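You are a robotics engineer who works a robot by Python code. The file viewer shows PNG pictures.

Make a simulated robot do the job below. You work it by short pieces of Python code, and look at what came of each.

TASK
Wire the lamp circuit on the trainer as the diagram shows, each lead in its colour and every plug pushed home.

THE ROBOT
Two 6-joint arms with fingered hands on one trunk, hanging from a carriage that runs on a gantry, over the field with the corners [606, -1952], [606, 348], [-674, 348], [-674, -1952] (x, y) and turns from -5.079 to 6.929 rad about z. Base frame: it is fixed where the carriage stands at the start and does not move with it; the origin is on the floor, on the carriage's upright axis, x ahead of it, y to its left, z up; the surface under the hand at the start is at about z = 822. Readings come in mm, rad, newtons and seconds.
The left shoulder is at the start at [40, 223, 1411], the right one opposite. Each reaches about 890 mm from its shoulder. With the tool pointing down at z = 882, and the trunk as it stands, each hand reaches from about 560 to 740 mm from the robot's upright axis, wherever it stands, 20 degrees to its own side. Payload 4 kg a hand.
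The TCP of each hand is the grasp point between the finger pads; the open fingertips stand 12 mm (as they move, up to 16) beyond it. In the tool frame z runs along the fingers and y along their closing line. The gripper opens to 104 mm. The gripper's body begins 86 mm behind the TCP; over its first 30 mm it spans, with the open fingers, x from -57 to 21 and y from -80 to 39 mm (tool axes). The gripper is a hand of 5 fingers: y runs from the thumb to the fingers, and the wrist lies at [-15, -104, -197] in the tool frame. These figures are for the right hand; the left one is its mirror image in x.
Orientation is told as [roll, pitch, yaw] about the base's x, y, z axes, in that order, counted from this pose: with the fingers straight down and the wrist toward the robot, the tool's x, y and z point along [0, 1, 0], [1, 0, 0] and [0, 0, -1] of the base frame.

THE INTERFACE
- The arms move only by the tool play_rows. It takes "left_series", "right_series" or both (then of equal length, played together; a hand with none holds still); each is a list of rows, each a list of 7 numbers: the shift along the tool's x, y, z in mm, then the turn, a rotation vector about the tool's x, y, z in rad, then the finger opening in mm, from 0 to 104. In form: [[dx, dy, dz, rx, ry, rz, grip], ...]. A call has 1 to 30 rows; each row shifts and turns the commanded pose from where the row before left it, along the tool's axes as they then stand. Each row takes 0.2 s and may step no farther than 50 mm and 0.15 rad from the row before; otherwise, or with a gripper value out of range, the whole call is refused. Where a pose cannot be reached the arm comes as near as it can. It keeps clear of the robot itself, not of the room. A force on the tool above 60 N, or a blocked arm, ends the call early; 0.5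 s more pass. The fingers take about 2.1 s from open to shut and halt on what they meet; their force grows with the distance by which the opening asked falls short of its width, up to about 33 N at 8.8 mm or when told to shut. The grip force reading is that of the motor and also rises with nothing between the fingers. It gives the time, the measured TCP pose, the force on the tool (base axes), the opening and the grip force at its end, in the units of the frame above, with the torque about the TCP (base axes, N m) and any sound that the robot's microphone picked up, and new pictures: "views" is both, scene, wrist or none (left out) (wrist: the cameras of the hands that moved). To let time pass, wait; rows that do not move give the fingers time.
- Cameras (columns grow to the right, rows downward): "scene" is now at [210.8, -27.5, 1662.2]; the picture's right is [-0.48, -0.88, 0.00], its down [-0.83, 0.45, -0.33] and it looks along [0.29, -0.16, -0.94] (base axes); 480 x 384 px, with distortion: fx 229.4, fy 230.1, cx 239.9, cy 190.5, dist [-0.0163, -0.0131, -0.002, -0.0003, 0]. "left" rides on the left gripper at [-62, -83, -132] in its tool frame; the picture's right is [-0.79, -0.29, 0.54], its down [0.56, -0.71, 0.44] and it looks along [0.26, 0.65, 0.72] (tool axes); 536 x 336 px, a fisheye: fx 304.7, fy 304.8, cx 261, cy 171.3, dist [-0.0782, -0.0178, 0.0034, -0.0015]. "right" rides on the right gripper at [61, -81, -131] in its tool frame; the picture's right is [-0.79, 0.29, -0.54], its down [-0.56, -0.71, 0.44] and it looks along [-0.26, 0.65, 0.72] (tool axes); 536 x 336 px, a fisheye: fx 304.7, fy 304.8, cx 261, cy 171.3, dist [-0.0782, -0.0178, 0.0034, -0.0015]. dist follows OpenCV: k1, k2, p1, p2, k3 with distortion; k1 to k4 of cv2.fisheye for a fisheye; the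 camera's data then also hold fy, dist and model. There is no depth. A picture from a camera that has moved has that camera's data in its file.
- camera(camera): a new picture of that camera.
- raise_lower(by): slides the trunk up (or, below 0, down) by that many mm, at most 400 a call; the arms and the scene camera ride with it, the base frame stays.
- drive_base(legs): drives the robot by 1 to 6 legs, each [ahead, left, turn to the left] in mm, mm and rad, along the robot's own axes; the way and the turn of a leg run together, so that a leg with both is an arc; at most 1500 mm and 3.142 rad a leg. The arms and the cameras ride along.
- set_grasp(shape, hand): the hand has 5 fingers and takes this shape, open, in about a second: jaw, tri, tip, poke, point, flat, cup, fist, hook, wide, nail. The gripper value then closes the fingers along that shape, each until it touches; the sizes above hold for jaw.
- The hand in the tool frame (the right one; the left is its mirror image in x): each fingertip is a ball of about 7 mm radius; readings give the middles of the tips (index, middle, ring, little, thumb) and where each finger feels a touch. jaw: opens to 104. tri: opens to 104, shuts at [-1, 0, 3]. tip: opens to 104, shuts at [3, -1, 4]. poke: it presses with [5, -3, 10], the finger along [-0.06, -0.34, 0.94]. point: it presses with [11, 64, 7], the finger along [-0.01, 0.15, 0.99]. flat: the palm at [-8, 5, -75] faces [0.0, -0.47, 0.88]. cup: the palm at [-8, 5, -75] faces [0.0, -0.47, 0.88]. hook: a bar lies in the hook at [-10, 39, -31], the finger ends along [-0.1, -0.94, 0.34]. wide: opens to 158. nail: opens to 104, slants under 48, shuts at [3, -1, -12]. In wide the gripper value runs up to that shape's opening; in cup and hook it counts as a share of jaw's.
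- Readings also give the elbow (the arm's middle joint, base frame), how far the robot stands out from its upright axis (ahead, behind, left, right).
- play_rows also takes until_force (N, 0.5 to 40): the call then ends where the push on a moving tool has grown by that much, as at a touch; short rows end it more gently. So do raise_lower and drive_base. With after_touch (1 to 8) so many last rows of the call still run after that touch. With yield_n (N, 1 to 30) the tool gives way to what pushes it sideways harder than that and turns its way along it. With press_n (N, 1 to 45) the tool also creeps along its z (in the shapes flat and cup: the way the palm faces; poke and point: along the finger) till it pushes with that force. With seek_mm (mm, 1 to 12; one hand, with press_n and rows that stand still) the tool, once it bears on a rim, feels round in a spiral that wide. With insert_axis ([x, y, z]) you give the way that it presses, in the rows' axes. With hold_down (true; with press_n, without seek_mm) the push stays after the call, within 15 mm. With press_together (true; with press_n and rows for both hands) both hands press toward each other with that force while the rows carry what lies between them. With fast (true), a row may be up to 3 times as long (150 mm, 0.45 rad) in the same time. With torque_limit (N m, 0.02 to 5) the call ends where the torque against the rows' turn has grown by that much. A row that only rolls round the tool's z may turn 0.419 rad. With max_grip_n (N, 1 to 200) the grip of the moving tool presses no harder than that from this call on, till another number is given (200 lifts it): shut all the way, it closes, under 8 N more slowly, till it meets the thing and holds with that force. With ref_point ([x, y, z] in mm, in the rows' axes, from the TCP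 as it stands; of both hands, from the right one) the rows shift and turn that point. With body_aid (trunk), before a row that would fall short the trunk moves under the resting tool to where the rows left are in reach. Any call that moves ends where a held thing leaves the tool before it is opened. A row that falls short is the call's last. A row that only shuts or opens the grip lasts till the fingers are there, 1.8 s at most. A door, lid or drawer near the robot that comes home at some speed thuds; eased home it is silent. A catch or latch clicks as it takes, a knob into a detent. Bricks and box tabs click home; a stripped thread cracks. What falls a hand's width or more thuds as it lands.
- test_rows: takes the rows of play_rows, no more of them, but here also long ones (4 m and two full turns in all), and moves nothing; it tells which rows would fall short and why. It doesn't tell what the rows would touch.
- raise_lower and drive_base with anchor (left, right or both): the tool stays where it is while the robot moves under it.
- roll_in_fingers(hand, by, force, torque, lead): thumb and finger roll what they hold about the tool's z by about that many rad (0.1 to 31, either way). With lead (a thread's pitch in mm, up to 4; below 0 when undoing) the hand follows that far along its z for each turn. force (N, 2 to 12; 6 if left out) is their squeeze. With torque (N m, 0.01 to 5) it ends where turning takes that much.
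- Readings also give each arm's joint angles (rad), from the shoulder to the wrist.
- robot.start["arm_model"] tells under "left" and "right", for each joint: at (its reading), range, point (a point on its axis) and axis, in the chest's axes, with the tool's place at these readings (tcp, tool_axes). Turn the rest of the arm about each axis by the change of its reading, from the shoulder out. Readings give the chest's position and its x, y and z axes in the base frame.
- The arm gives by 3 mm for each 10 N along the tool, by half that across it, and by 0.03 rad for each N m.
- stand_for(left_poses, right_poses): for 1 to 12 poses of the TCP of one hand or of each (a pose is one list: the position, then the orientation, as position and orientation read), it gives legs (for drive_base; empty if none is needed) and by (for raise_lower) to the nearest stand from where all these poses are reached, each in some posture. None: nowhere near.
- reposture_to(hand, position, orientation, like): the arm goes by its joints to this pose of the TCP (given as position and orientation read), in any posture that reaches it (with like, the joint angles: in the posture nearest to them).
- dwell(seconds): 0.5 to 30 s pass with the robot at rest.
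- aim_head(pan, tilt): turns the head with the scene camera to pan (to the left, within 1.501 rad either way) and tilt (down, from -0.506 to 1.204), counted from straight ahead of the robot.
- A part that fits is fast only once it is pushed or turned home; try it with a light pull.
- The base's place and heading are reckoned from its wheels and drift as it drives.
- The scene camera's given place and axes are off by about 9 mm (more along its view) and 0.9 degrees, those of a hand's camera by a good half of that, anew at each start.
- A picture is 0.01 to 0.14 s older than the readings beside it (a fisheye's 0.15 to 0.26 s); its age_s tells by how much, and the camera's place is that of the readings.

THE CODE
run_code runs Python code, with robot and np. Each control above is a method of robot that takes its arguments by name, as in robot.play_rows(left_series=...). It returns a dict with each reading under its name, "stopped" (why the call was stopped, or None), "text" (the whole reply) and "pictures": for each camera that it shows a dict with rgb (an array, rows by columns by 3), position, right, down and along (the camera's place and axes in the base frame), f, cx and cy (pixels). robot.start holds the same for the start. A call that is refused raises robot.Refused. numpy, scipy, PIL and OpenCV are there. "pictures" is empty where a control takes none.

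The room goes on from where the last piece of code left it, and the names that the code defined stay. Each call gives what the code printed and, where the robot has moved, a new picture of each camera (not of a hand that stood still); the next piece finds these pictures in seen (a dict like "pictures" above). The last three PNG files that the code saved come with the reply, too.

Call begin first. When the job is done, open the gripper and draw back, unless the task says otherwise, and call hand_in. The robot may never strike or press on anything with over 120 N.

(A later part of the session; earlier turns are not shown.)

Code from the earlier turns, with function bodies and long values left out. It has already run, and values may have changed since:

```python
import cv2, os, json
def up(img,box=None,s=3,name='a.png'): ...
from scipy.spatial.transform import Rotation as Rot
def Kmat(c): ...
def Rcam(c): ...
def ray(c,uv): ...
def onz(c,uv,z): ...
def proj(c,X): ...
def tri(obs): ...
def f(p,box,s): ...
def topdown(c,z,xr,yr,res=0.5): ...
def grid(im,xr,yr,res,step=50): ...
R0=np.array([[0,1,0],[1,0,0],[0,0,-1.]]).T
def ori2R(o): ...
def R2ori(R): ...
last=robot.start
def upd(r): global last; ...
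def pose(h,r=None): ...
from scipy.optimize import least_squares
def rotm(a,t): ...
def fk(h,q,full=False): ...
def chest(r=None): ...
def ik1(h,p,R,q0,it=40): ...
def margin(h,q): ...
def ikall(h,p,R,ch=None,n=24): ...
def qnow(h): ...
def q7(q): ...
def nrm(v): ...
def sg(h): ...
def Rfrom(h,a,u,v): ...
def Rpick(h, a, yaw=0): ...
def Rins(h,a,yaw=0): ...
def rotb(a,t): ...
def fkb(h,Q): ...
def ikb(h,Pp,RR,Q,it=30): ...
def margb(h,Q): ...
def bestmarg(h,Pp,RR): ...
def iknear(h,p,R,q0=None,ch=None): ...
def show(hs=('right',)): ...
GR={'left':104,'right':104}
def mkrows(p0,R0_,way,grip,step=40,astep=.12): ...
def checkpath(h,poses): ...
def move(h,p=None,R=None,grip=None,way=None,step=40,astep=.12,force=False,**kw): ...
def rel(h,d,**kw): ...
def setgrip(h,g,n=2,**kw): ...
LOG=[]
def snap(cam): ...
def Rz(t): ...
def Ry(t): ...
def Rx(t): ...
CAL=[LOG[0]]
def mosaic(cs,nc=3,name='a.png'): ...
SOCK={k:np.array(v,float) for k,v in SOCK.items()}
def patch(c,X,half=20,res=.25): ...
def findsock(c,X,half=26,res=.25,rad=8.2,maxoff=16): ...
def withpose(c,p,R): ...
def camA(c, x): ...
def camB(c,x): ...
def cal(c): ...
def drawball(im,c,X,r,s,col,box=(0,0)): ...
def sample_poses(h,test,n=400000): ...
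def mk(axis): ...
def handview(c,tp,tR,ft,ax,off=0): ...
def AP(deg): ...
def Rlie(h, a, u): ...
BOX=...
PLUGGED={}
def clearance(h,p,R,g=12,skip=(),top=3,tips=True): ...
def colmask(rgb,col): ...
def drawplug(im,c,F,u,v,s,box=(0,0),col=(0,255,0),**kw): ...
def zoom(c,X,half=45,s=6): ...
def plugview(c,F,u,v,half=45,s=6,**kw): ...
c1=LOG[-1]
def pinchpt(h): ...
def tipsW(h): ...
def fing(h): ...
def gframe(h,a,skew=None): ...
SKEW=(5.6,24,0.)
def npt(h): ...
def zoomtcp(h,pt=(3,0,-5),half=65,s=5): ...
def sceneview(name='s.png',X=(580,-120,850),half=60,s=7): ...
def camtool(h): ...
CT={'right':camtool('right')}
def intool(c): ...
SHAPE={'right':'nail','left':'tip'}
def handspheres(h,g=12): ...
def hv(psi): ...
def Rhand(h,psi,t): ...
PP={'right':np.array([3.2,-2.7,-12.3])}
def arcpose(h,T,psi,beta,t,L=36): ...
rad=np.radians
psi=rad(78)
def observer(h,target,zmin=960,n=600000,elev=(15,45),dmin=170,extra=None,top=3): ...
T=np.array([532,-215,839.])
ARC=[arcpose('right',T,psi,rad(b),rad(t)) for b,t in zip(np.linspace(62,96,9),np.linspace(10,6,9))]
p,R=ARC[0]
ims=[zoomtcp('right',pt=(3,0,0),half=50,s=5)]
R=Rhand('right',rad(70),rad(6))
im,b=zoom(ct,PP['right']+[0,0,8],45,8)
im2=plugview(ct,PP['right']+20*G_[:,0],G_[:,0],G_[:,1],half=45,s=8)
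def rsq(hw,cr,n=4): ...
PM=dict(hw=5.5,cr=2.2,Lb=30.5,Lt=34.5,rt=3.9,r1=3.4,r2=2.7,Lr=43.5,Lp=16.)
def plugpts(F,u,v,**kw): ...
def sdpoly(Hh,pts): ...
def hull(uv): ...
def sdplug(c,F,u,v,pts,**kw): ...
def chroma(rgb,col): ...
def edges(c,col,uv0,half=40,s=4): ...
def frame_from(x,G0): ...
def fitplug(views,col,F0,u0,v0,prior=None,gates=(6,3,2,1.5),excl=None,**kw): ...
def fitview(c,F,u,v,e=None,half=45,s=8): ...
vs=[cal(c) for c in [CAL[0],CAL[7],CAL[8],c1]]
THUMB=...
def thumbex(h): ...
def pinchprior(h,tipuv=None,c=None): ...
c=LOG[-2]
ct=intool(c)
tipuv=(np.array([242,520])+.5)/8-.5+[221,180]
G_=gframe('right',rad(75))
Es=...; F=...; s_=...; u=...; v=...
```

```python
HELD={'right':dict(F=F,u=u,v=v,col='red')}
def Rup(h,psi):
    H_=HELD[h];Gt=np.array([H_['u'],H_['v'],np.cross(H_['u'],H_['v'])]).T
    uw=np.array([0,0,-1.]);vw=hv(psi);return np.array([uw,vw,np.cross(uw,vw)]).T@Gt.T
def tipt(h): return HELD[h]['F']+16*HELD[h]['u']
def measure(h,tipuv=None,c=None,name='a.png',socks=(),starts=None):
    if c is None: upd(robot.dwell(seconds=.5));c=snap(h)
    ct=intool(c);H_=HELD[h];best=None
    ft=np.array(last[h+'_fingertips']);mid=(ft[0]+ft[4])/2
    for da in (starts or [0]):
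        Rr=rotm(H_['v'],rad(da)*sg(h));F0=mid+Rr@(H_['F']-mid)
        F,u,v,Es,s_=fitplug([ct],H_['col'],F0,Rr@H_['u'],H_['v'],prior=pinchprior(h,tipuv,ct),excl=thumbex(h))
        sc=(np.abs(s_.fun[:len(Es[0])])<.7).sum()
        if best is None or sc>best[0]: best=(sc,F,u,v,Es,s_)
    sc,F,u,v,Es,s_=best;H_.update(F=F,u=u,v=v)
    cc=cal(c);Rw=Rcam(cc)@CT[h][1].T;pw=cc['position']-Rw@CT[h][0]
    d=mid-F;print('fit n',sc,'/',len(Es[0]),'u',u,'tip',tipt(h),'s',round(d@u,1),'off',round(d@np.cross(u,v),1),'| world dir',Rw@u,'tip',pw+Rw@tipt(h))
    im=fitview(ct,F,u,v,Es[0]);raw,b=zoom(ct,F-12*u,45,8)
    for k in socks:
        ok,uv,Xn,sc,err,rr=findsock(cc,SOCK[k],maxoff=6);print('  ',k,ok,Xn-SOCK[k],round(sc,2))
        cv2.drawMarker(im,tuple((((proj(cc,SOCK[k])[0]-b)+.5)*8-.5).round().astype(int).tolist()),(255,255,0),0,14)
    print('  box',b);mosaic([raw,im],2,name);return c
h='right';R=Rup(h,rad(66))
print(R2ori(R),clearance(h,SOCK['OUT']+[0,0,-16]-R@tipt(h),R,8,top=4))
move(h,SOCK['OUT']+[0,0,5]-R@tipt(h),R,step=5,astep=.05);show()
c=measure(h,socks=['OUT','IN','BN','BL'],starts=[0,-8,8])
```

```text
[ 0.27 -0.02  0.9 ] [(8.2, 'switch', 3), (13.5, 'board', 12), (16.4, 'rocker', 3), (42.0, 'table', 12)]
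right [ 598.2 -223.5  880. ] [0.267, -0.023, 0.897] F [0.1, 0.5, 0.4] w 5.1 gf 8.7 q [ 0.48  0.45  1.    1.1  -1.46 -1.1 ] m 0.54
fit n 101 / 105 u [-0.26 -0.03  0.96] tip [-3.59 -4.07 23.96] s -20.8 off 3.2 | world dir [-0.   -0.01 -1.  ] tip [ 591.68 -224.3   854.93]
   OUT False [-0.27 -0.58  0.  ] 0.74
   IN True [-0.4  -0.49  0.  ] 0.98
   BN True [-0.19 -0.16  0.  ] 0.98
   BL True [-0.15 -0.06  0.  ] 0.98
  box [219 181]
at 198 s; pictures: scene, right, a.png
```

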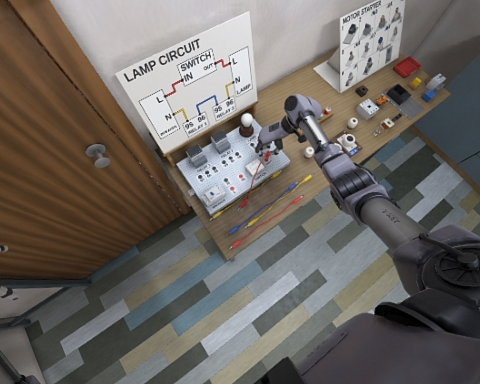

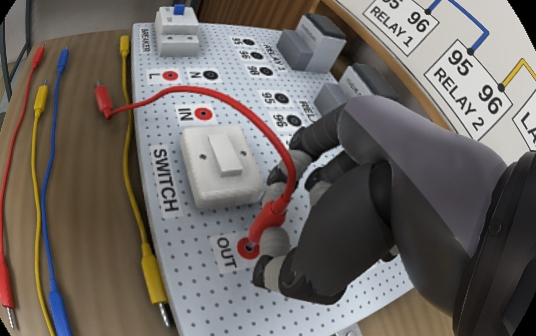

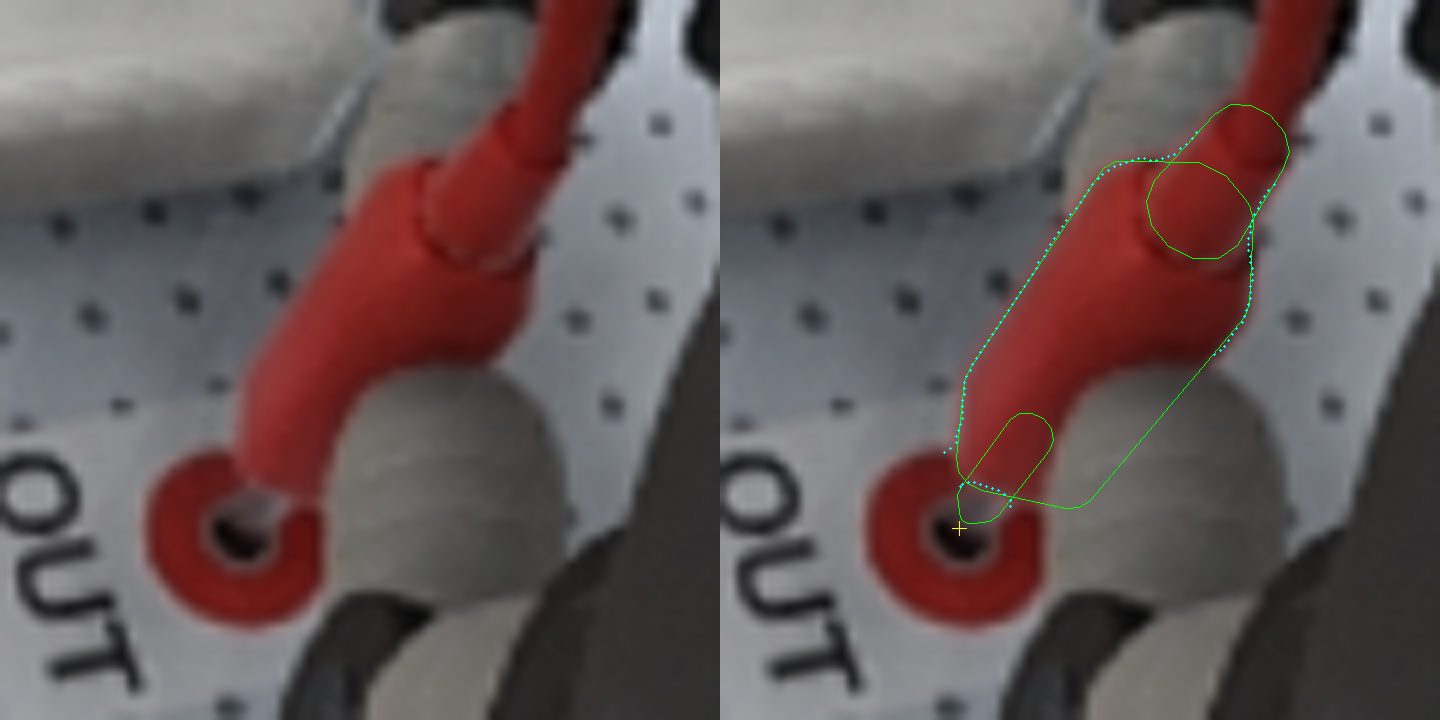

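```python
z0=pose(h)[0][2]
r=rel(h,[0.3,0,-14],step=1,until_force=3);show();fing(h);print('went',z0-pose(h)[0][2])
c=measure(h)
```

```text
STOPPED: stopped in row 14 (right hand): the force on the tool changed by as much as was asked; the commanded pose now lies on the row's line, as far along as the tool got
right [ 597.9 -222.2  868.1] [0.264, -0.019, 0.897] F [0.1, -0.9, 0.4] w 5.1 gf 16.8 q [ 0.5   0.43  0.94  1.09 -1.45 -1.14] m 0.56
  tips [  6.4   7.  -10.4] [ -0.7 -12.4 -13.2] touch [[3.6, 3.3, -8.3], None, None, None, [3.0, -8.8, -8.4]]
went 11.799999999999955
fit n 95 / 108 u [-0.23 -0.14  0.96] tip [-3.17 -8.4  25.01] s -22.2 off 2.5 | world dir [-0.1  -0.08 -0.99] tip [ 589.99 -227.58  843.85]
  box [218 184]
at 205 s; pictures: scene, right, a.png
```

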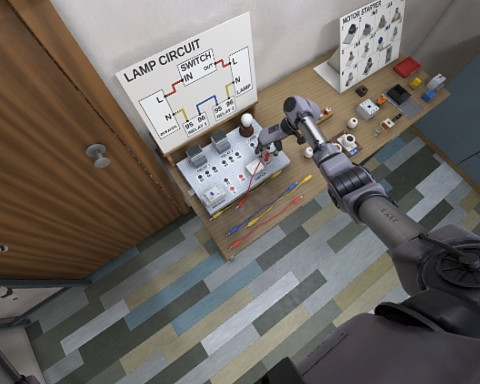

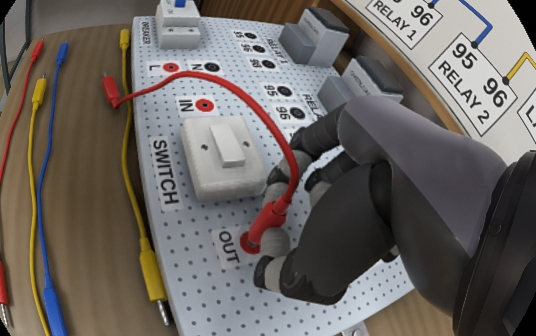

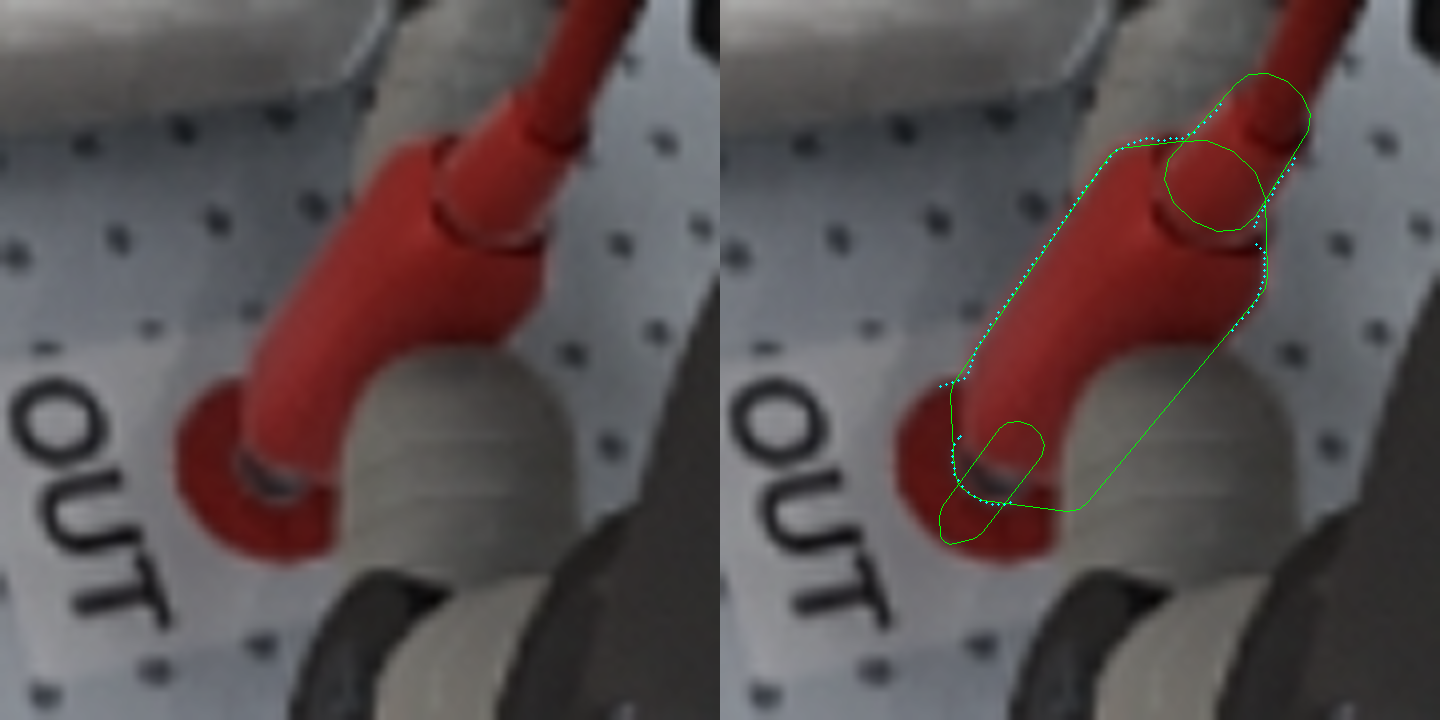

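```python
def wrows(h,d,n,still=0):
    R=pose(h)[1];dd=R.T@np.array(d,float)/n
    return [[*map(float,dd),0,0,0,float(GR[h])]]*n+[[0,0,0,0,0,0,float(GR[h])]]*still
def push(h,d,n=2,still=2,**kw): return upd(robot.play_rows(**{h+'_series':wrows(h,d,n,still)},**kw))
def sound(r): return [l for l in r['text'].split('\n') if 'sound' in l or 'hear' in l or 'click' in l]
ims=[]
for i in range(6):
    r=push(h,[0,0,-2]);print(round(pose(h)[0][2],1),r[h+'_contact_force'],r.get(h+'_mean force'),r[h+'_grip_width'],r[h+'_finger_force'],sound(r));fing(h)
    ims.append(zoomtcp(h,pt=(3,0,0),half=45,s=5))
    if r['stopped'] or r[h+'_contact_force'][2]>14: break
mosaic(ims,3)
```

```text
867.7 [-1.1, 0.1, 4.5] [-0.59, -0.97, 3.55] 5.9 20.4 []
  tips [  6.6   7.6 -11.3] [ -0.7 -12.4 -13.2] touch [[3.7, 2.3, -8.6], None, None, None, [4.6, -8.5, -9.0]]
865.8 [-0.1, -0.6, 2.3] [-0.31, -1.11, 2.92] 5.9 20.0 []
  tips [  6.6   7.6 -11.3] [ -0.7 -12.4 -13.2] touch [[4.1, 2.8, -8.2], None, None, None, [3.6, -8.9, -9.5]]
863.9 [-0.3, -0.5, 2.7] [-0.42, -0.69, 3.35] 5.9 20.2 []
  tips [  6.6   7.6 -11.3] [ -0.7 -12.4 -13.2] touch [[3.9, 2.7, -9.2], None, None, None, [3.1, -8.7, -9.6]]
863.4 [-2.2, -0.7, 5.8] [-2.06, -0.81, 6.35] 6.0 20.1 []
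  tips [  6.6   7.6 -11.3] [ -0.7 -12.4 -13.2] touch [[4.6, 3.3, -9.1], None, None, None, [3.9, -8.6, -8.7]]
862.2 [-3.0, -0.5, 9.6] [-3.53, -0.92, 9.55] 6.7 19.8 []
  tips [  7.    6.7 -11.2] [  0.9 -12.9 -14.6] touch [[5.1, 2.9, -9.6], None, None, None, [4.0, -9.1, -8.5]]
861.6 [-3.2, -0.4, 12.4] [-3.1, -0.48, 12.35] 6.9 20.4 []
  tips [  7.    6.7 -11.2] [  0.9 -12.9 -14.6] touch [[3.8, 2.5, -9.4], None, None, None, [4.3, -9.1, -8.9]]
at 212 s; pictures: scene, right, a.png
```

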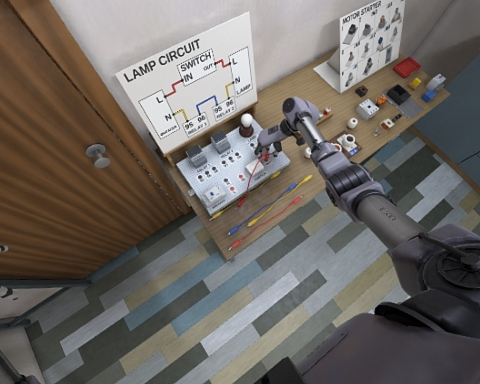

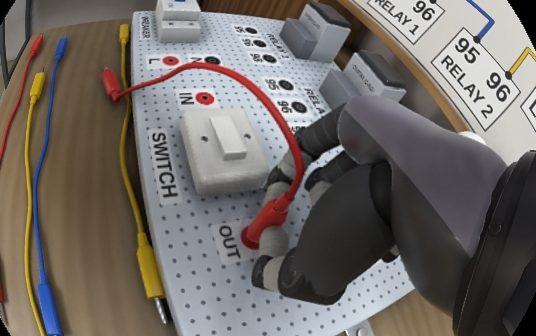

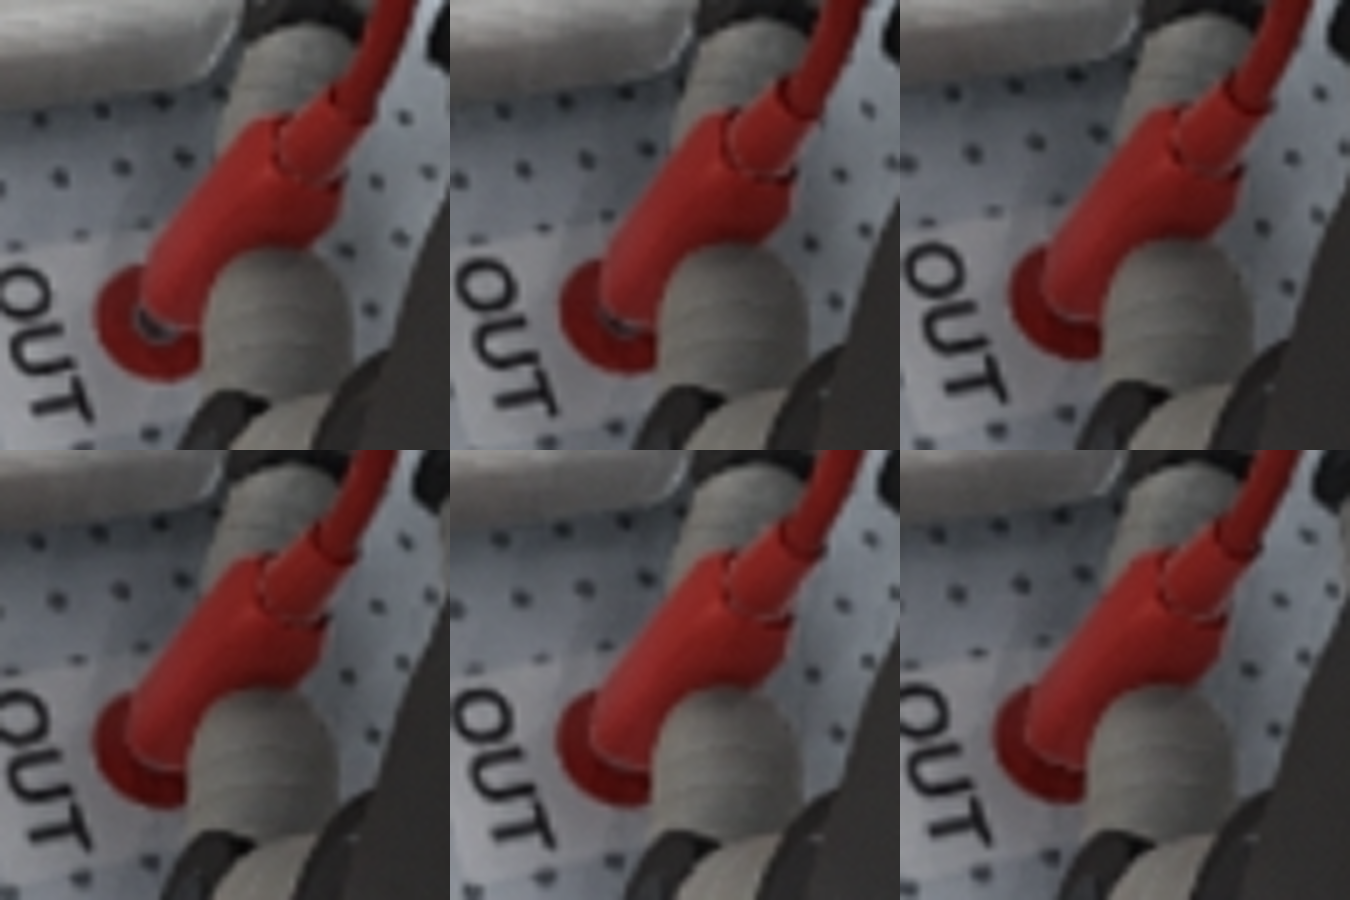

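```python
ims=[]
for i in range(6):
    r=push(h,[0.5,0,-1.6]);print(round(pose(h)[0][2],1),r[h+'_contact_force'],r.get(h+'_mean force'),r[h+'_grip_width'],r[h+'_finger_force'],sound(r));fing(h)
    ims.append(zoomtcp(h,pt=(3,0,0),half=45,s=5))
    if r['stopped'] or r[h+'_mean force'][2]>21: break
mosaic(ims,3)
```

```text
861.7 [-4.8, 0.6, 15.0] [-4.94, 0.43, 13.82] 7.0 19.9 []
  tips [  7.    6.7 -11.2] [  0.9 -12.9 -14.6] touch [[5.1, 2.3, -10.1], None, None, None, [3.0, -8.8, -9.4]]
858.2 [-3.1, 0.3, 11.4] [-3.68, -0.17, 11.34] 6.2 20.3 []
  tips [  6.8   8.6 -11.3] [ -0.1 -13.2 -13.8] touch [[4.9, 2.9, -9.0], None, None, None, [3.4, -9.2, -6.8]]
855.7 [-3.9, -1.3, 11.0] [-3.47, -1.06, 10.23] 6.0 19.9 []
  tips [  6.3   6.9 -11.7] [ -1.5 -13.  -13.1] touch [[6.0, 3.0, -9.3], None, None, None, [3.9, -9.0, -6.0]]
853.9 [-3.9, -1.6, 12.2] [-3.36, -0.95, 11.66] 5.8 19.8 []
  tips [  6.3   6.9 -11.7] [  0.  -12.4 -13.4] touch [[6.8, 3.3, -8.1], None, None, None, [4.4, -9.1, -5.3]]
850.4 [4.8, 3.3, 3.2] [4.29, 2.17, 2.67] 0.0 19.9 []
  tips [  6.3   1.6 -13.1] [ -0.5  -5.3 -14.8] touch None
847.9 [3.8, 3.8, 1.1] [3.76, 3.39, 2.21] 0.0 20.4 []
  tips [  6.3   1.6 -13.1] [ -1.7  -3.2 -15. ] touch None
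at 218 s; pictures: scene, right, a.png
```

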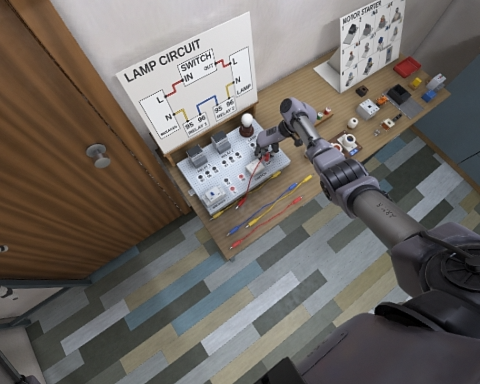

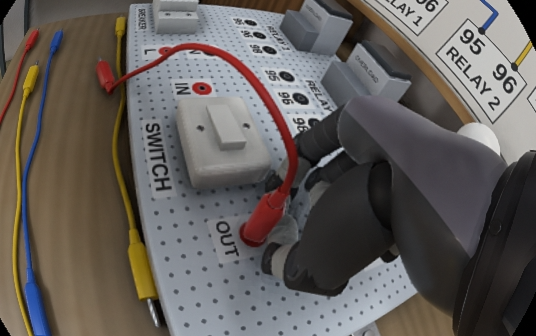

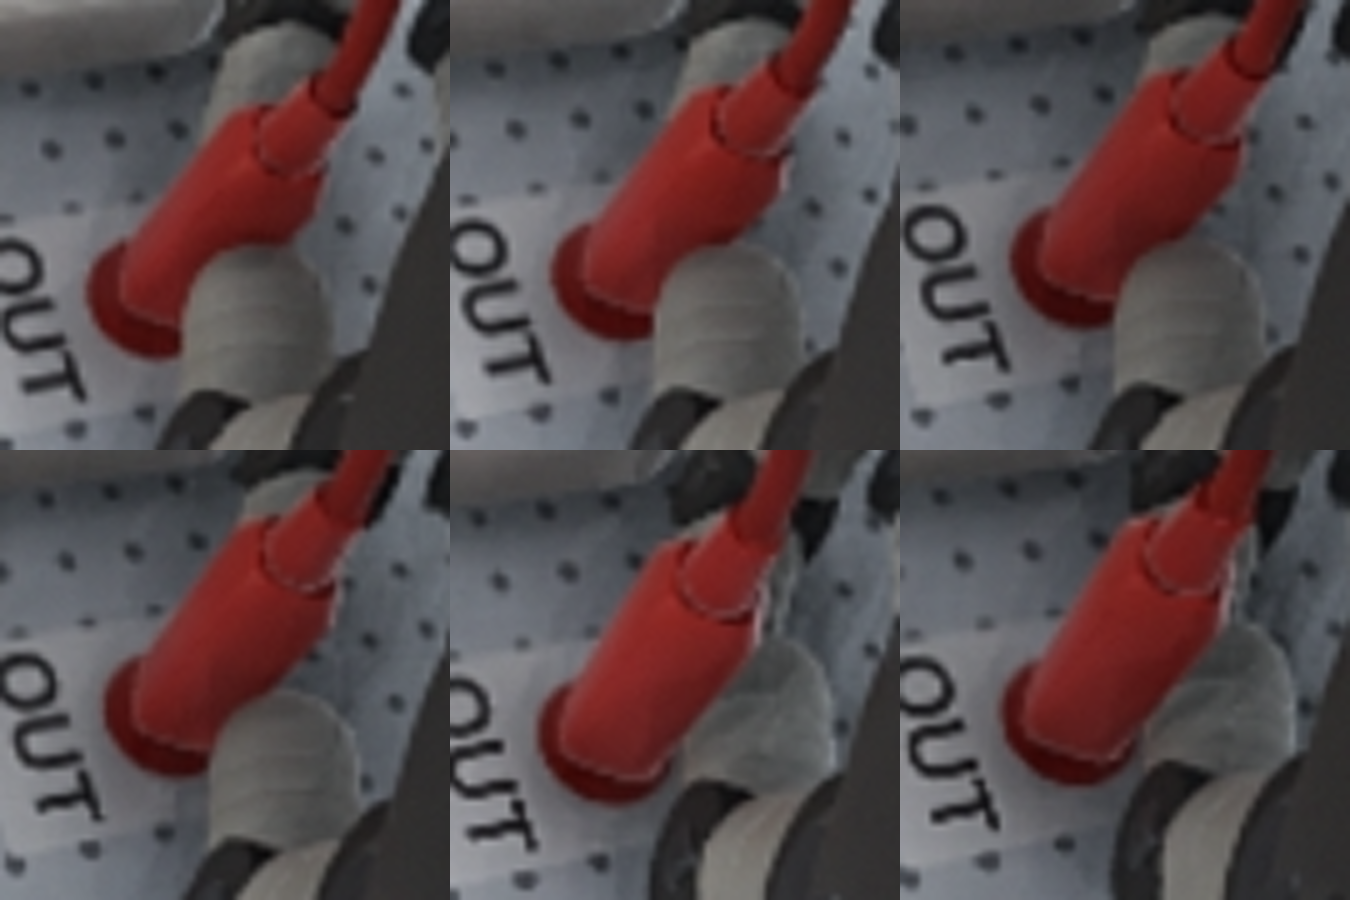

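```python
rel(h,[3,-1,12],step=3);show()
setgrip(h,22,3);show();fing(h)
rel(h,[8,-4,18],step=5);show()
rel(h,[25,-25,40],step=10);show()
PLUGGED['OUT']=1
c=snap(h);up(c['rgb'],None,2.5,'a.png');sceneview()
```

```text
STOPPED: stopped in row 5 (right hand): the held thing left the tool; the commanded pose is now the measured one
right [ 606.9 -221.2  857.7] [0.264, -0.022, 0.896] F [2.0, 2.9, 0.1] w 0.0 gf 20.4 q [ 0.56  0.41  0.81  1.07 -1.41 -1.21] m 0.59
right [ 605.7 -222.3  857.2] [0.265, -0.02, 0.898] F [-0.8, 0.6, 0.2] w 22.5 gf 0.0 q [ 0.56  0.41  0.81  1.07 -1.42 -1.21] m 0.59
  tips [  6.8  16.7 -12. ] [  1.5 -19.9 -13. ] touch None
right [ 611.8 -225.5  875.5] [0.263, -0.02, 0.898] F [0.7, 0.0, -0.5] w 22.5 gf 0.0 q [ 0.57  0.42  0.85  1.07 -1.45 -1.17] m 0.56
right [ 638.1 -251.   914. ] [0.262, -0.022, 0.897] F [1.3, -0.1, -0.4] w 22.5 gf 0.1 q [ 0.72  0.45  0.71  1.05 -1.5  -1.21] m 0.51
at 224 s; pictures: scene, right, a.png, s.png
```

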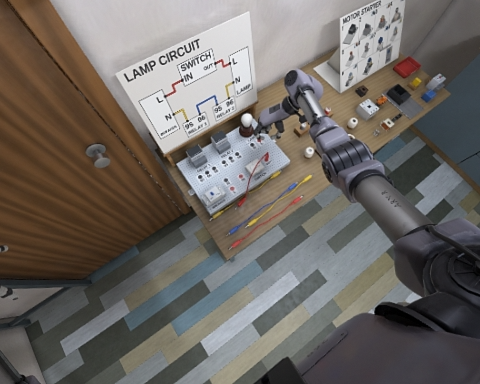

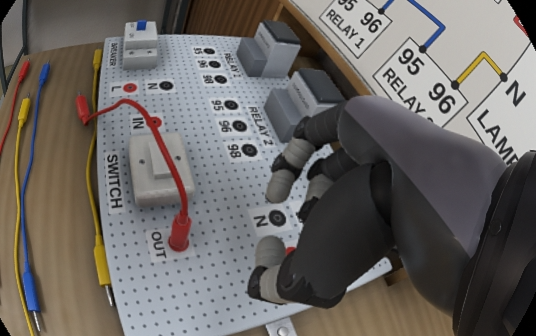

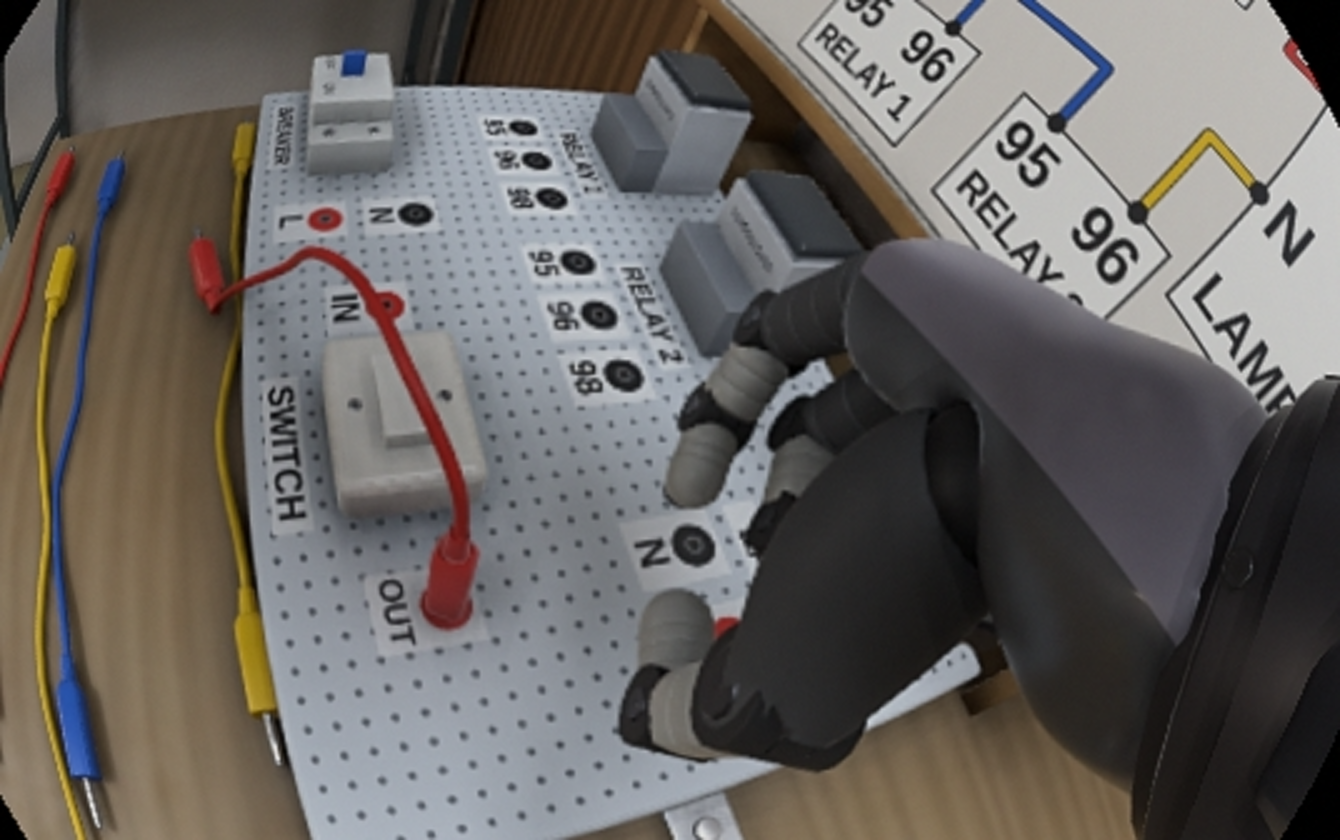

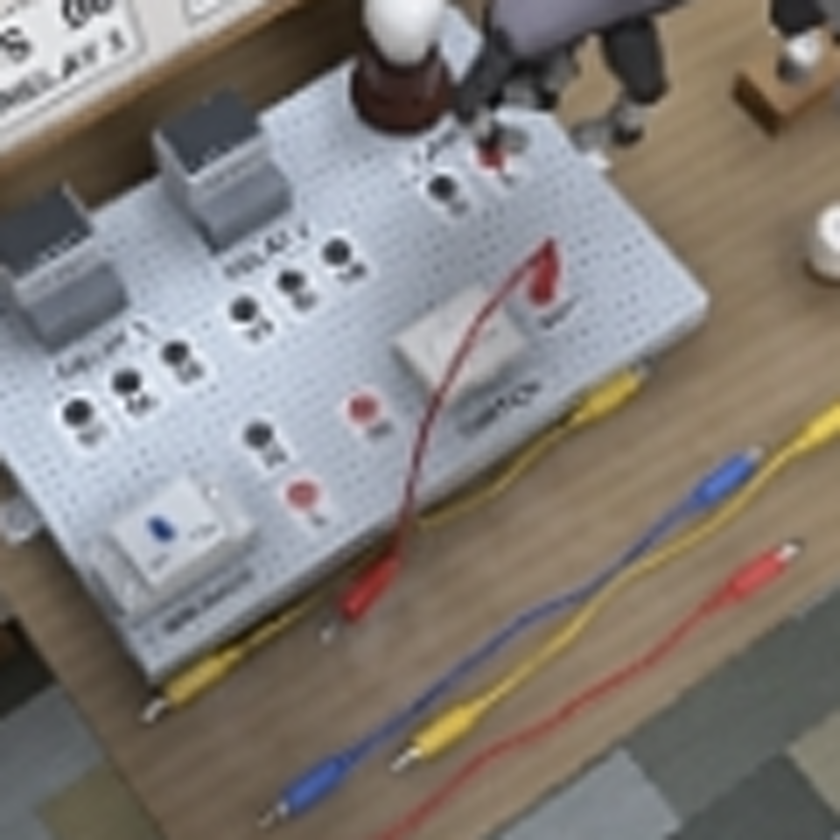

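```python
def pathclear(h,way,g=22):
    rows,poses=mkrows(*pose(h),way,g,10,.06)
    return min([clearance(h,p,R,g)[0] for p,R in poses]),checkpath(h,poses)[:3]
SKEW0=SKEW
R=Rhand(h,rad(8),rad(-58));p=np.array([440,-150,868.])-R@CT[h][0];print(p,clearance(h,p,R,22))
way=[(np.array([560,-300,950.]),Rhand(h,rad(30),0)),(p+[0,0,60],R),(p,R)]
print(pathclear(h,way))
move(h,way=way,step=25);upd(robot.dwell(seconds=.6));show()
c=snap(h);cc=cal(c);print(cc['position'],proj(cc,SOCK['OUT']))
def footview(c,k,gap=0,half=40,s=8,v=(1,0,0)):
    cc=cal(c);im,b=zoom(cc,SOCK[k]+[0,0,15],half,s);im2=im.copy();drawplug(im2,cc,SOCK[k]+[0,0,gap],np.array([0,0,-1.]),nrm(v),s,b);return [im,im2]
mosaic(footview(c,'OUT',0,50,7,hv(rad(66))),2)
```

```text
[ 536.17 -302.39  865.48] [(11.6, 'board', 0), (12.9, 'plug_OUT', 10), (25.9, 'table', 72)]
((11.6, 'board', 0), (0.5274223181641993, np.float64(0.04564317030659277), np.float64(0.19876628434703048)))
right [ 535.1 -302.8  866. ] [-0.999, -0.185, 0.018] F [0.2, -0.1, -0.3] w 22.2 gf 0.1 q [-0.13  0.16  1.25 -1.44 -0.67  0.84] m 0.56
[ 438.32 -151.27  869.25] [[255.16  54.77]]
at 228 s; pictures: scene, right, a.png
```

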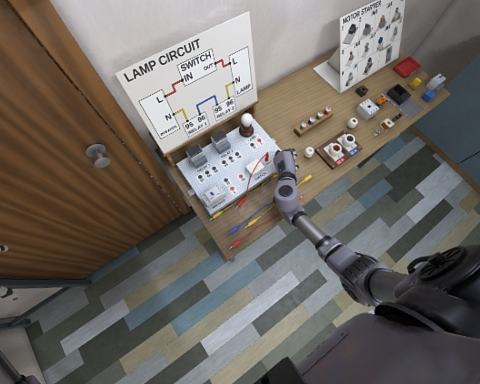

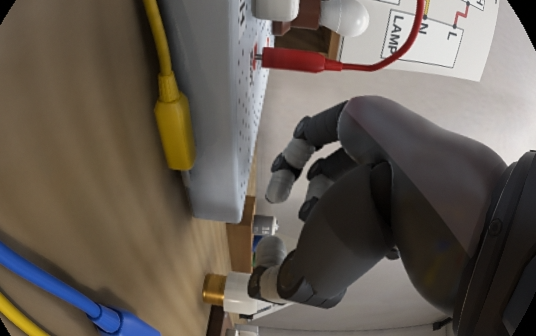

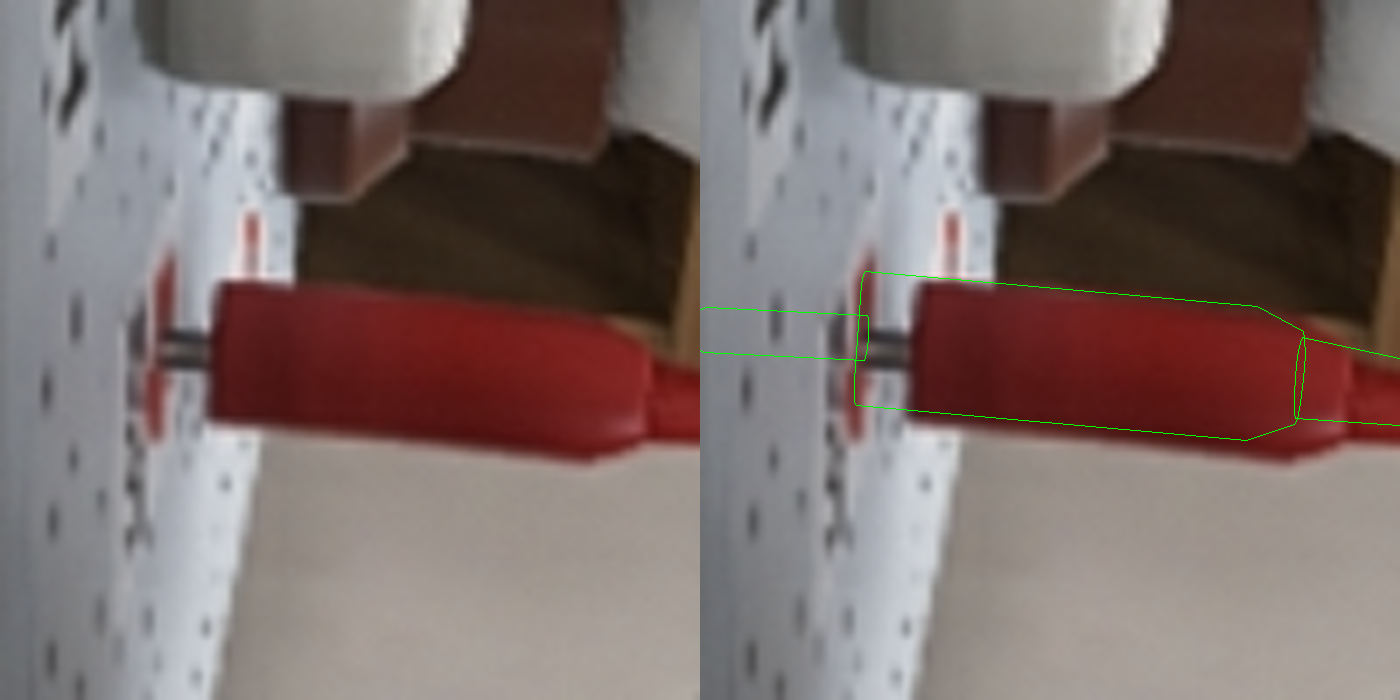

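```python
move(h,pose(h)[0]+[0,0,70],step=25)
del PLUGGED['OUT']
R=Rz(rad(55))@R0
TRIP=np.array([-1.0,-.5,3.3])
G=SOCK['OUT']+[0,0,4.3+24]
move(h,G+[30,-45,60]-R@TRIP,R,step=25)
upd(robot.set_grasp(shape='tri',hand=h));SHAPE[h]='tri'
setgrip(h,24,3);show();print(last[h+'_fingertips'])
move(h,G+[0,0,45]-R@TRIP,R,step=10)
ims=[zoomtcp(h,half=70,s=4)]
r=move(h,G-R@TRIP,R,step=4,until_force=3);show();fing(h)
ims.append(zoomtcp(h,half=70,s=4));mosaic(ims,2)
```

```text
right [ 622.2 -268.6  942.3] [-0.008, -0.001, 0.956] F [-1.2, 0.1, -0.5] w 23.7 gf 0.1 q [ 0.4   0.54  1.3   1.07 -1.43 -1.09] m 0.58
[[7.7, 19.0, 3.9], [-9.8, 19.4, 3.7], [-25.6, -6.4, -55.0], [-42.1, -10.1, -62.7], [-0.3, -19.7, 3.3]]
right [ 590.7 -221.7  879.8] [0.001, 0.0, 0.963] F [0.5, -1.0, 0.0] w 23.4 gf 0.1 q [ 0.27  0.45  1.35  1.   -1.33 -1.11] m 0.68
  tips [ 7.7 19.   3.9] [ -0.3 -19.7   3.3] touch None
at 240 s; pictures: scene, right, a.png
```

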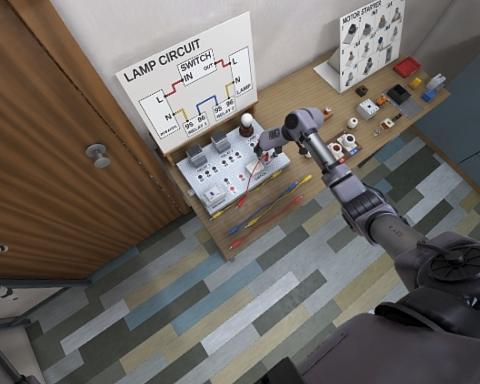

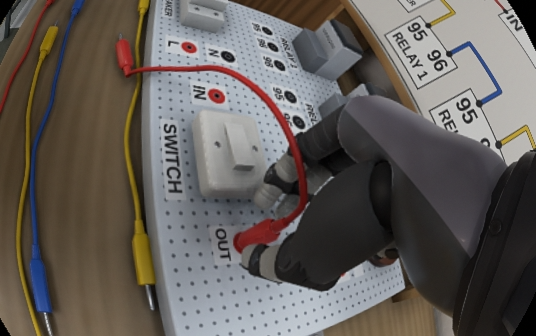

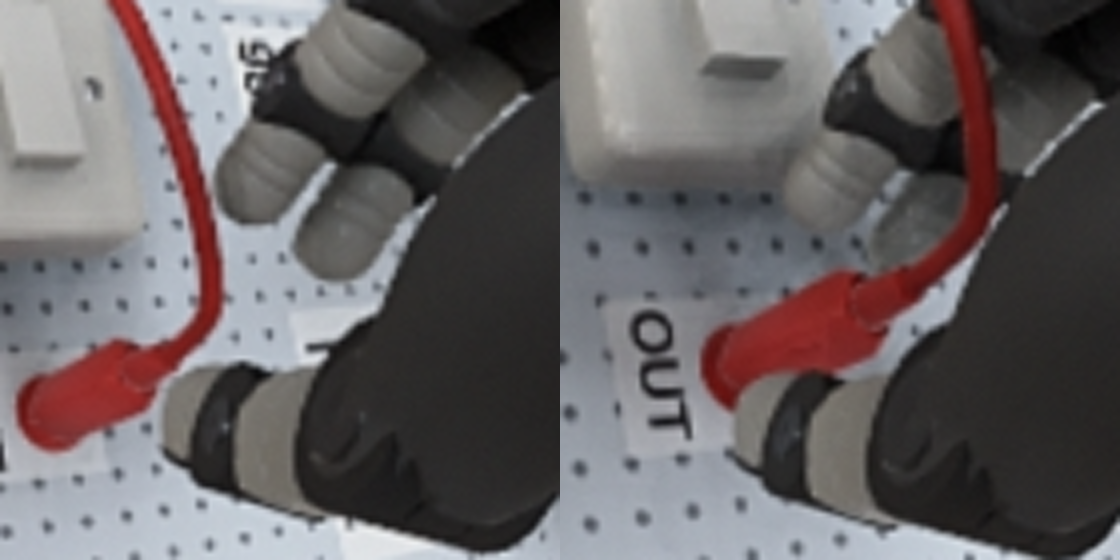

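```python
push(h,[1.0,-1.5,1.0]);show()
setgrip(h,0,4,max_grip_n=200);show();fing(h);print(last[h+'_fingertips'])
ims=[zoomtcp(h,pt=(0,0,5),half=45,s=5)]
z0=pose(h)[0][2]
for i in range(8):
    Fm=np.array(last.get(h+'_mean force') or last[h+'_contact_force'])
    r=push(h,[*(.15*Fm[:2]).clip(-.7,.7),-2.0]);dz=z0-pose(h)[0][2];print(round(dz,1),r.get(h+'_mean force'),r[h+'_grip_width'],r[h+'_finger_force'],sound(r));fing(h)
    ims.append(zoomtcp(h,pt=(0,0,5),half=45,s=5))
    if r['stopped'] or r[h+'_mean force'][2]>28 or dz>8: break
mosaic(ims,3)
```

```text
right [ 593.  -224.6  881.5] [0.001, 0.0, 0.963] F [-1.0, -0.2, 0.7] w 23.4 gf 0.1 q [ 0.27  0.45  1.35  1.01 -1.33 -1.11] m 0.67
right [ 593.4 -225.4  882.6] [0.001, -0.002, 0.963] F [-0.6, -2.0, 0.1] w 2.0 gf 26.9 q [ 0.27  0.45  1.35  1.01 -1.33 -1.11] m 0.67
  tips [ 6.6 11.3  5.1] [-0.6 -8.7  2.4] touch [[5.0, 7.7, 4.4], [-4.7, 0.2, -0.1], None, None, [0.0, -3.7, 2.9]]
[[6.6, 11.3, 5.1], [-10.4, 1.0, 1.4], [-27.0, -7.1, -62.1], [-42.3, -11.2, -66.5], [-0.6, -8.7, 2.4]]
0.8 [-2.6, -1.84, 4.72] 0.4 33.0 []
  tips [ 5.8 11.1  3.8] [-1.8 -7.   1.9] touch [[6.0, 8.7, 4.3], [-5.5, 0.3, -0.3], None, None, [-0.2, -2.5, 2.1]]
0.8 [-2.63, -2.78, 6.53] 0.0 33.0 []
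  tips [ 5.8 11.1  3.8] [-1.  -8.5  2.2] touch [[6.5, 7.9, 4.3], [-4.9, 0.6, 1.2], None, None, [-0.2, -2.4, 2.2]]
1.2 [-3.41, -1.91, 10.73] 0.0 33.3 []
  tips [ 5.8 11.1  3.8] [ 0.3 -6.4  1.6] touch [[6.1, 8.0, 4.6], [-4.9, 0.9, -0.3], None, None, [1.8, -3.3, 1.8]]
2.6 [-2.97, -1.61, 14.52] 0.0 32.7 []
  tips [ 5.9 12.1  3.9] [ 0.3 -6.4  1.6] touch [[5.5, 8.6, 3.8], [-5.3, 0.6, -0.3], None, None, [1.3, -2.9, 1.5]]
3.1 [-3.32, -1.81, 16.42] 0.0 33.0 []
  tips [ 5.9 12.1  3.9] [ 0.3 -6.4  1.6] touch [[5.8, 8.0, 4.4], [-4.3, 1.3, 0.3], None, None, [1.3, -2.8, 2.1]]
6.7 [-3.76, -2.39, 15.13] 1.0 33.0 ['heard: snap']
  tips [ 7.9 13.4  4.8] [-2.  -4.6  0.4] touch [[4.9, 9.8, 4.5], [-6.1, -1.2, 0.8], None, None, [-1.8, -1.8, 0.7]]
7.7 [-2.25, -1.62, 14.42] 1.1 33.3 []
  tips [ 7.9 13.4  4.8] [-2.  -4.6  0.4] touch [[5.2, 10.2, 5.2], [-6.0, -0.9, -0.2], None, None, [-1.7, -1.6, 0.9]]
8.1 [-3.85, -1.98, 18.83] 0.5 33.0 []
  tips [ 7.9 13.4  4.8] [-2.  -4.6  0.4] touch [[5.0, 9.8, 4.7], [-6.1, -0.8, 1.0], None, None, [-0.6, -1.2, 1.1]]
at 257 s; pictures: scene, right, a.png
```

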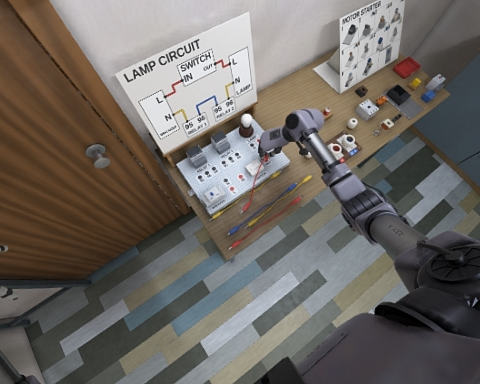

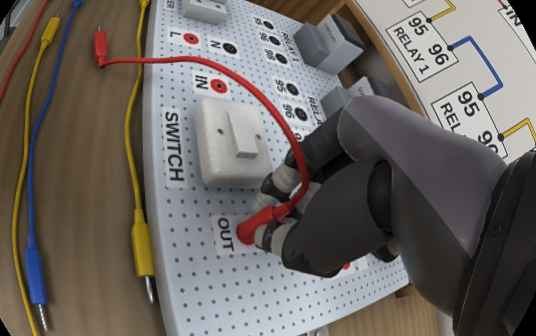

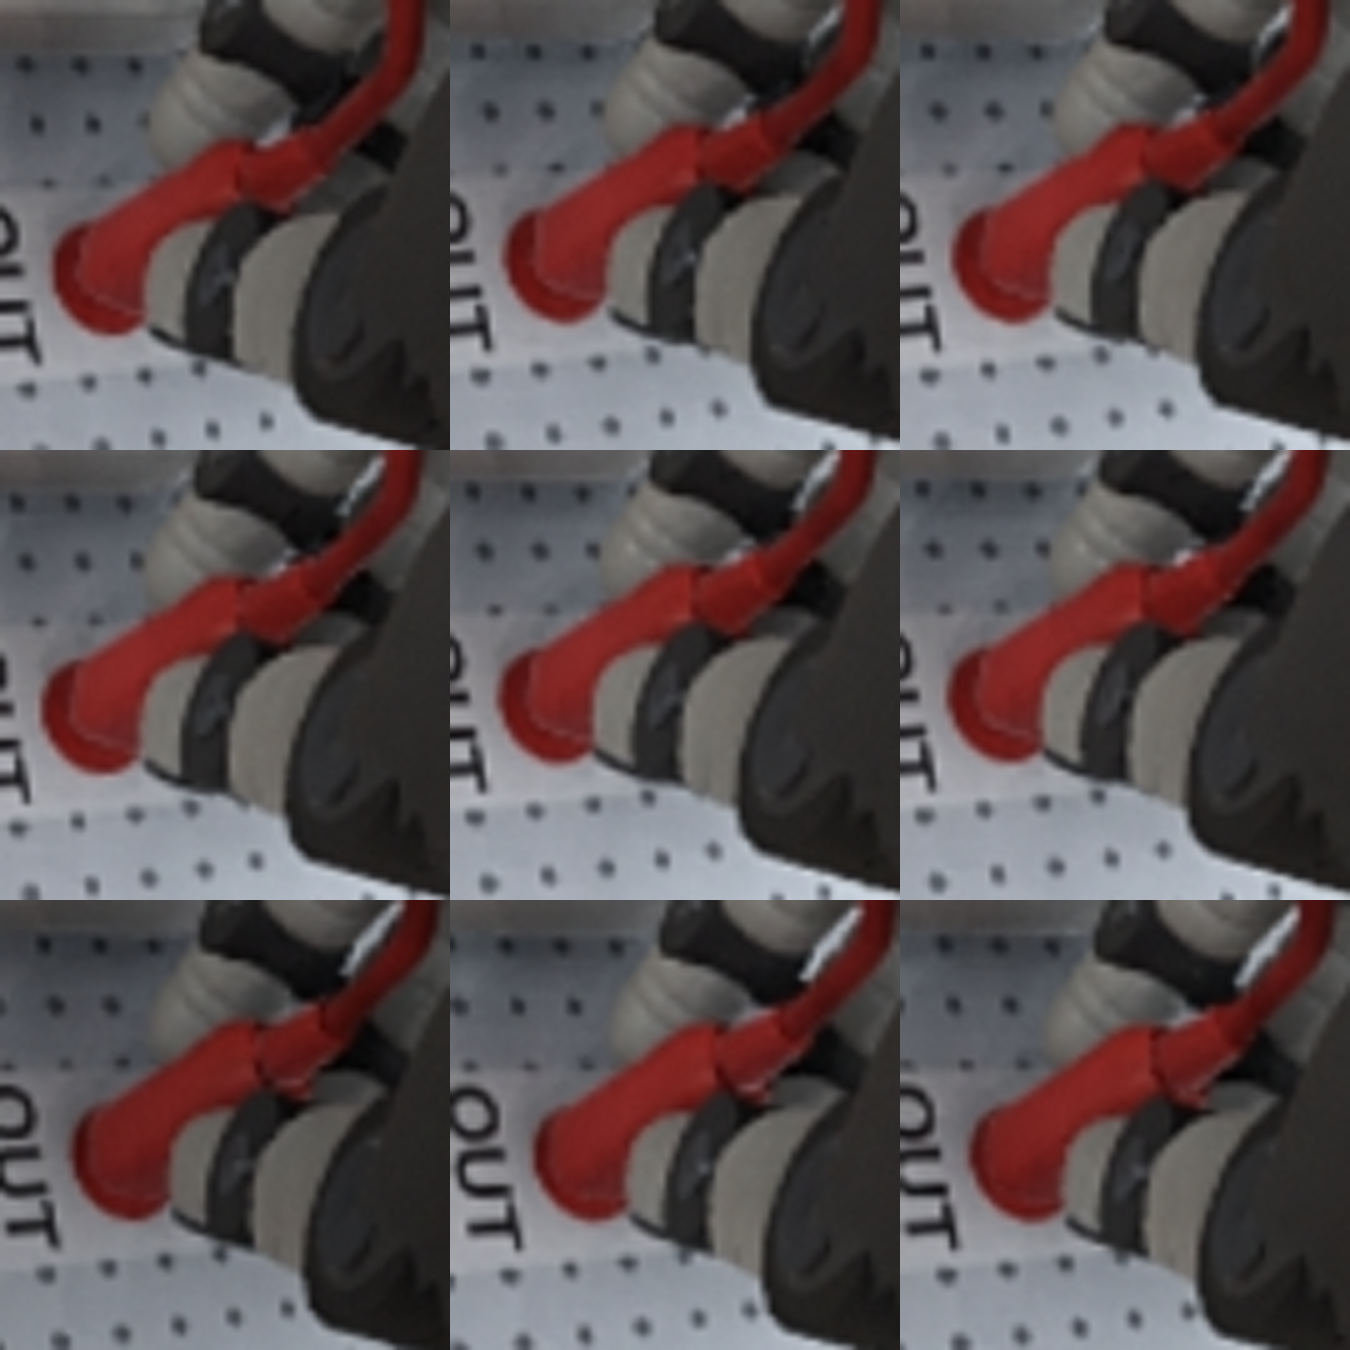

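```python
r=push(h,[0,0,4.5]);show()
setgrip(h,24,3);show();fing(h)
rel(h,[10,-8,45],step=8);rel(h,[10,-30,30],step=15)
PLUGGED['OUT']=1
R=Rhand(h,rad(8),rad(-58));p=np.array([437,-152,868.])-R@CT[h][0]
way=[(np.array([560,-300,960.]),Rhand(h,rad(30),0)),(p+[0,0,70],R),(p,R)]
print(pathclear(h,way))
move(h,way=way,step=25);upd(robot.dwell(seconds=.6));show()
c=snap(h);mosaic(footview(c,'OUT',0,50,7,hv(rad(66))),2)
move(h,pose(h)[0]+[0,0,90],step=25)
move(h,[500,-170,930],Rz(rad(10))@R0);upd(robot.dwell(seconds=.6));c=snap(h)
xr=(360,720);yr=(-330,110)
mosaic([grid(topdown(cal(c),826.5,xr,yr,.4),xr,yr,.4,20)],1,'b.png')
```

```text
right [ 592.  -227.4  874.6] [-0.002, -0.004, 0.961] F [0.8, -3.3, 8.2] w 0.4 gf 32.7 q [ 0.27  0.45  1.32  1.02 -1.32 -1.13] m 0.69
right [ 591.2 -226.7  875.9] [-0.001, -0.007, 0.962] F [-0.9, 0.7, 0.0] w 24.6 gf 0.0 q [ 0.27  0.46  1.33  1.02 -1.32 -1.13] m 0.69
  tips [ 7.  20.   4.5] [ -0.3 -20.3   3.1] touch None
((5.0, 'board', 0), (0.5603353371165763, np.float64(0.007015334978269446), np.float64(0.13166403516403624)))
right [ 534.8 -302.7  863.5] [-0.999, -0.191, 0.016] F [0.0, 0.0, -0.3] w 24.6 gf 0.2 q [-0.13  0.16  1.24 -1.45 -0.67  0.86] m 0.56
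at 276 s; pictures: scene, right, a.png, b.png
```

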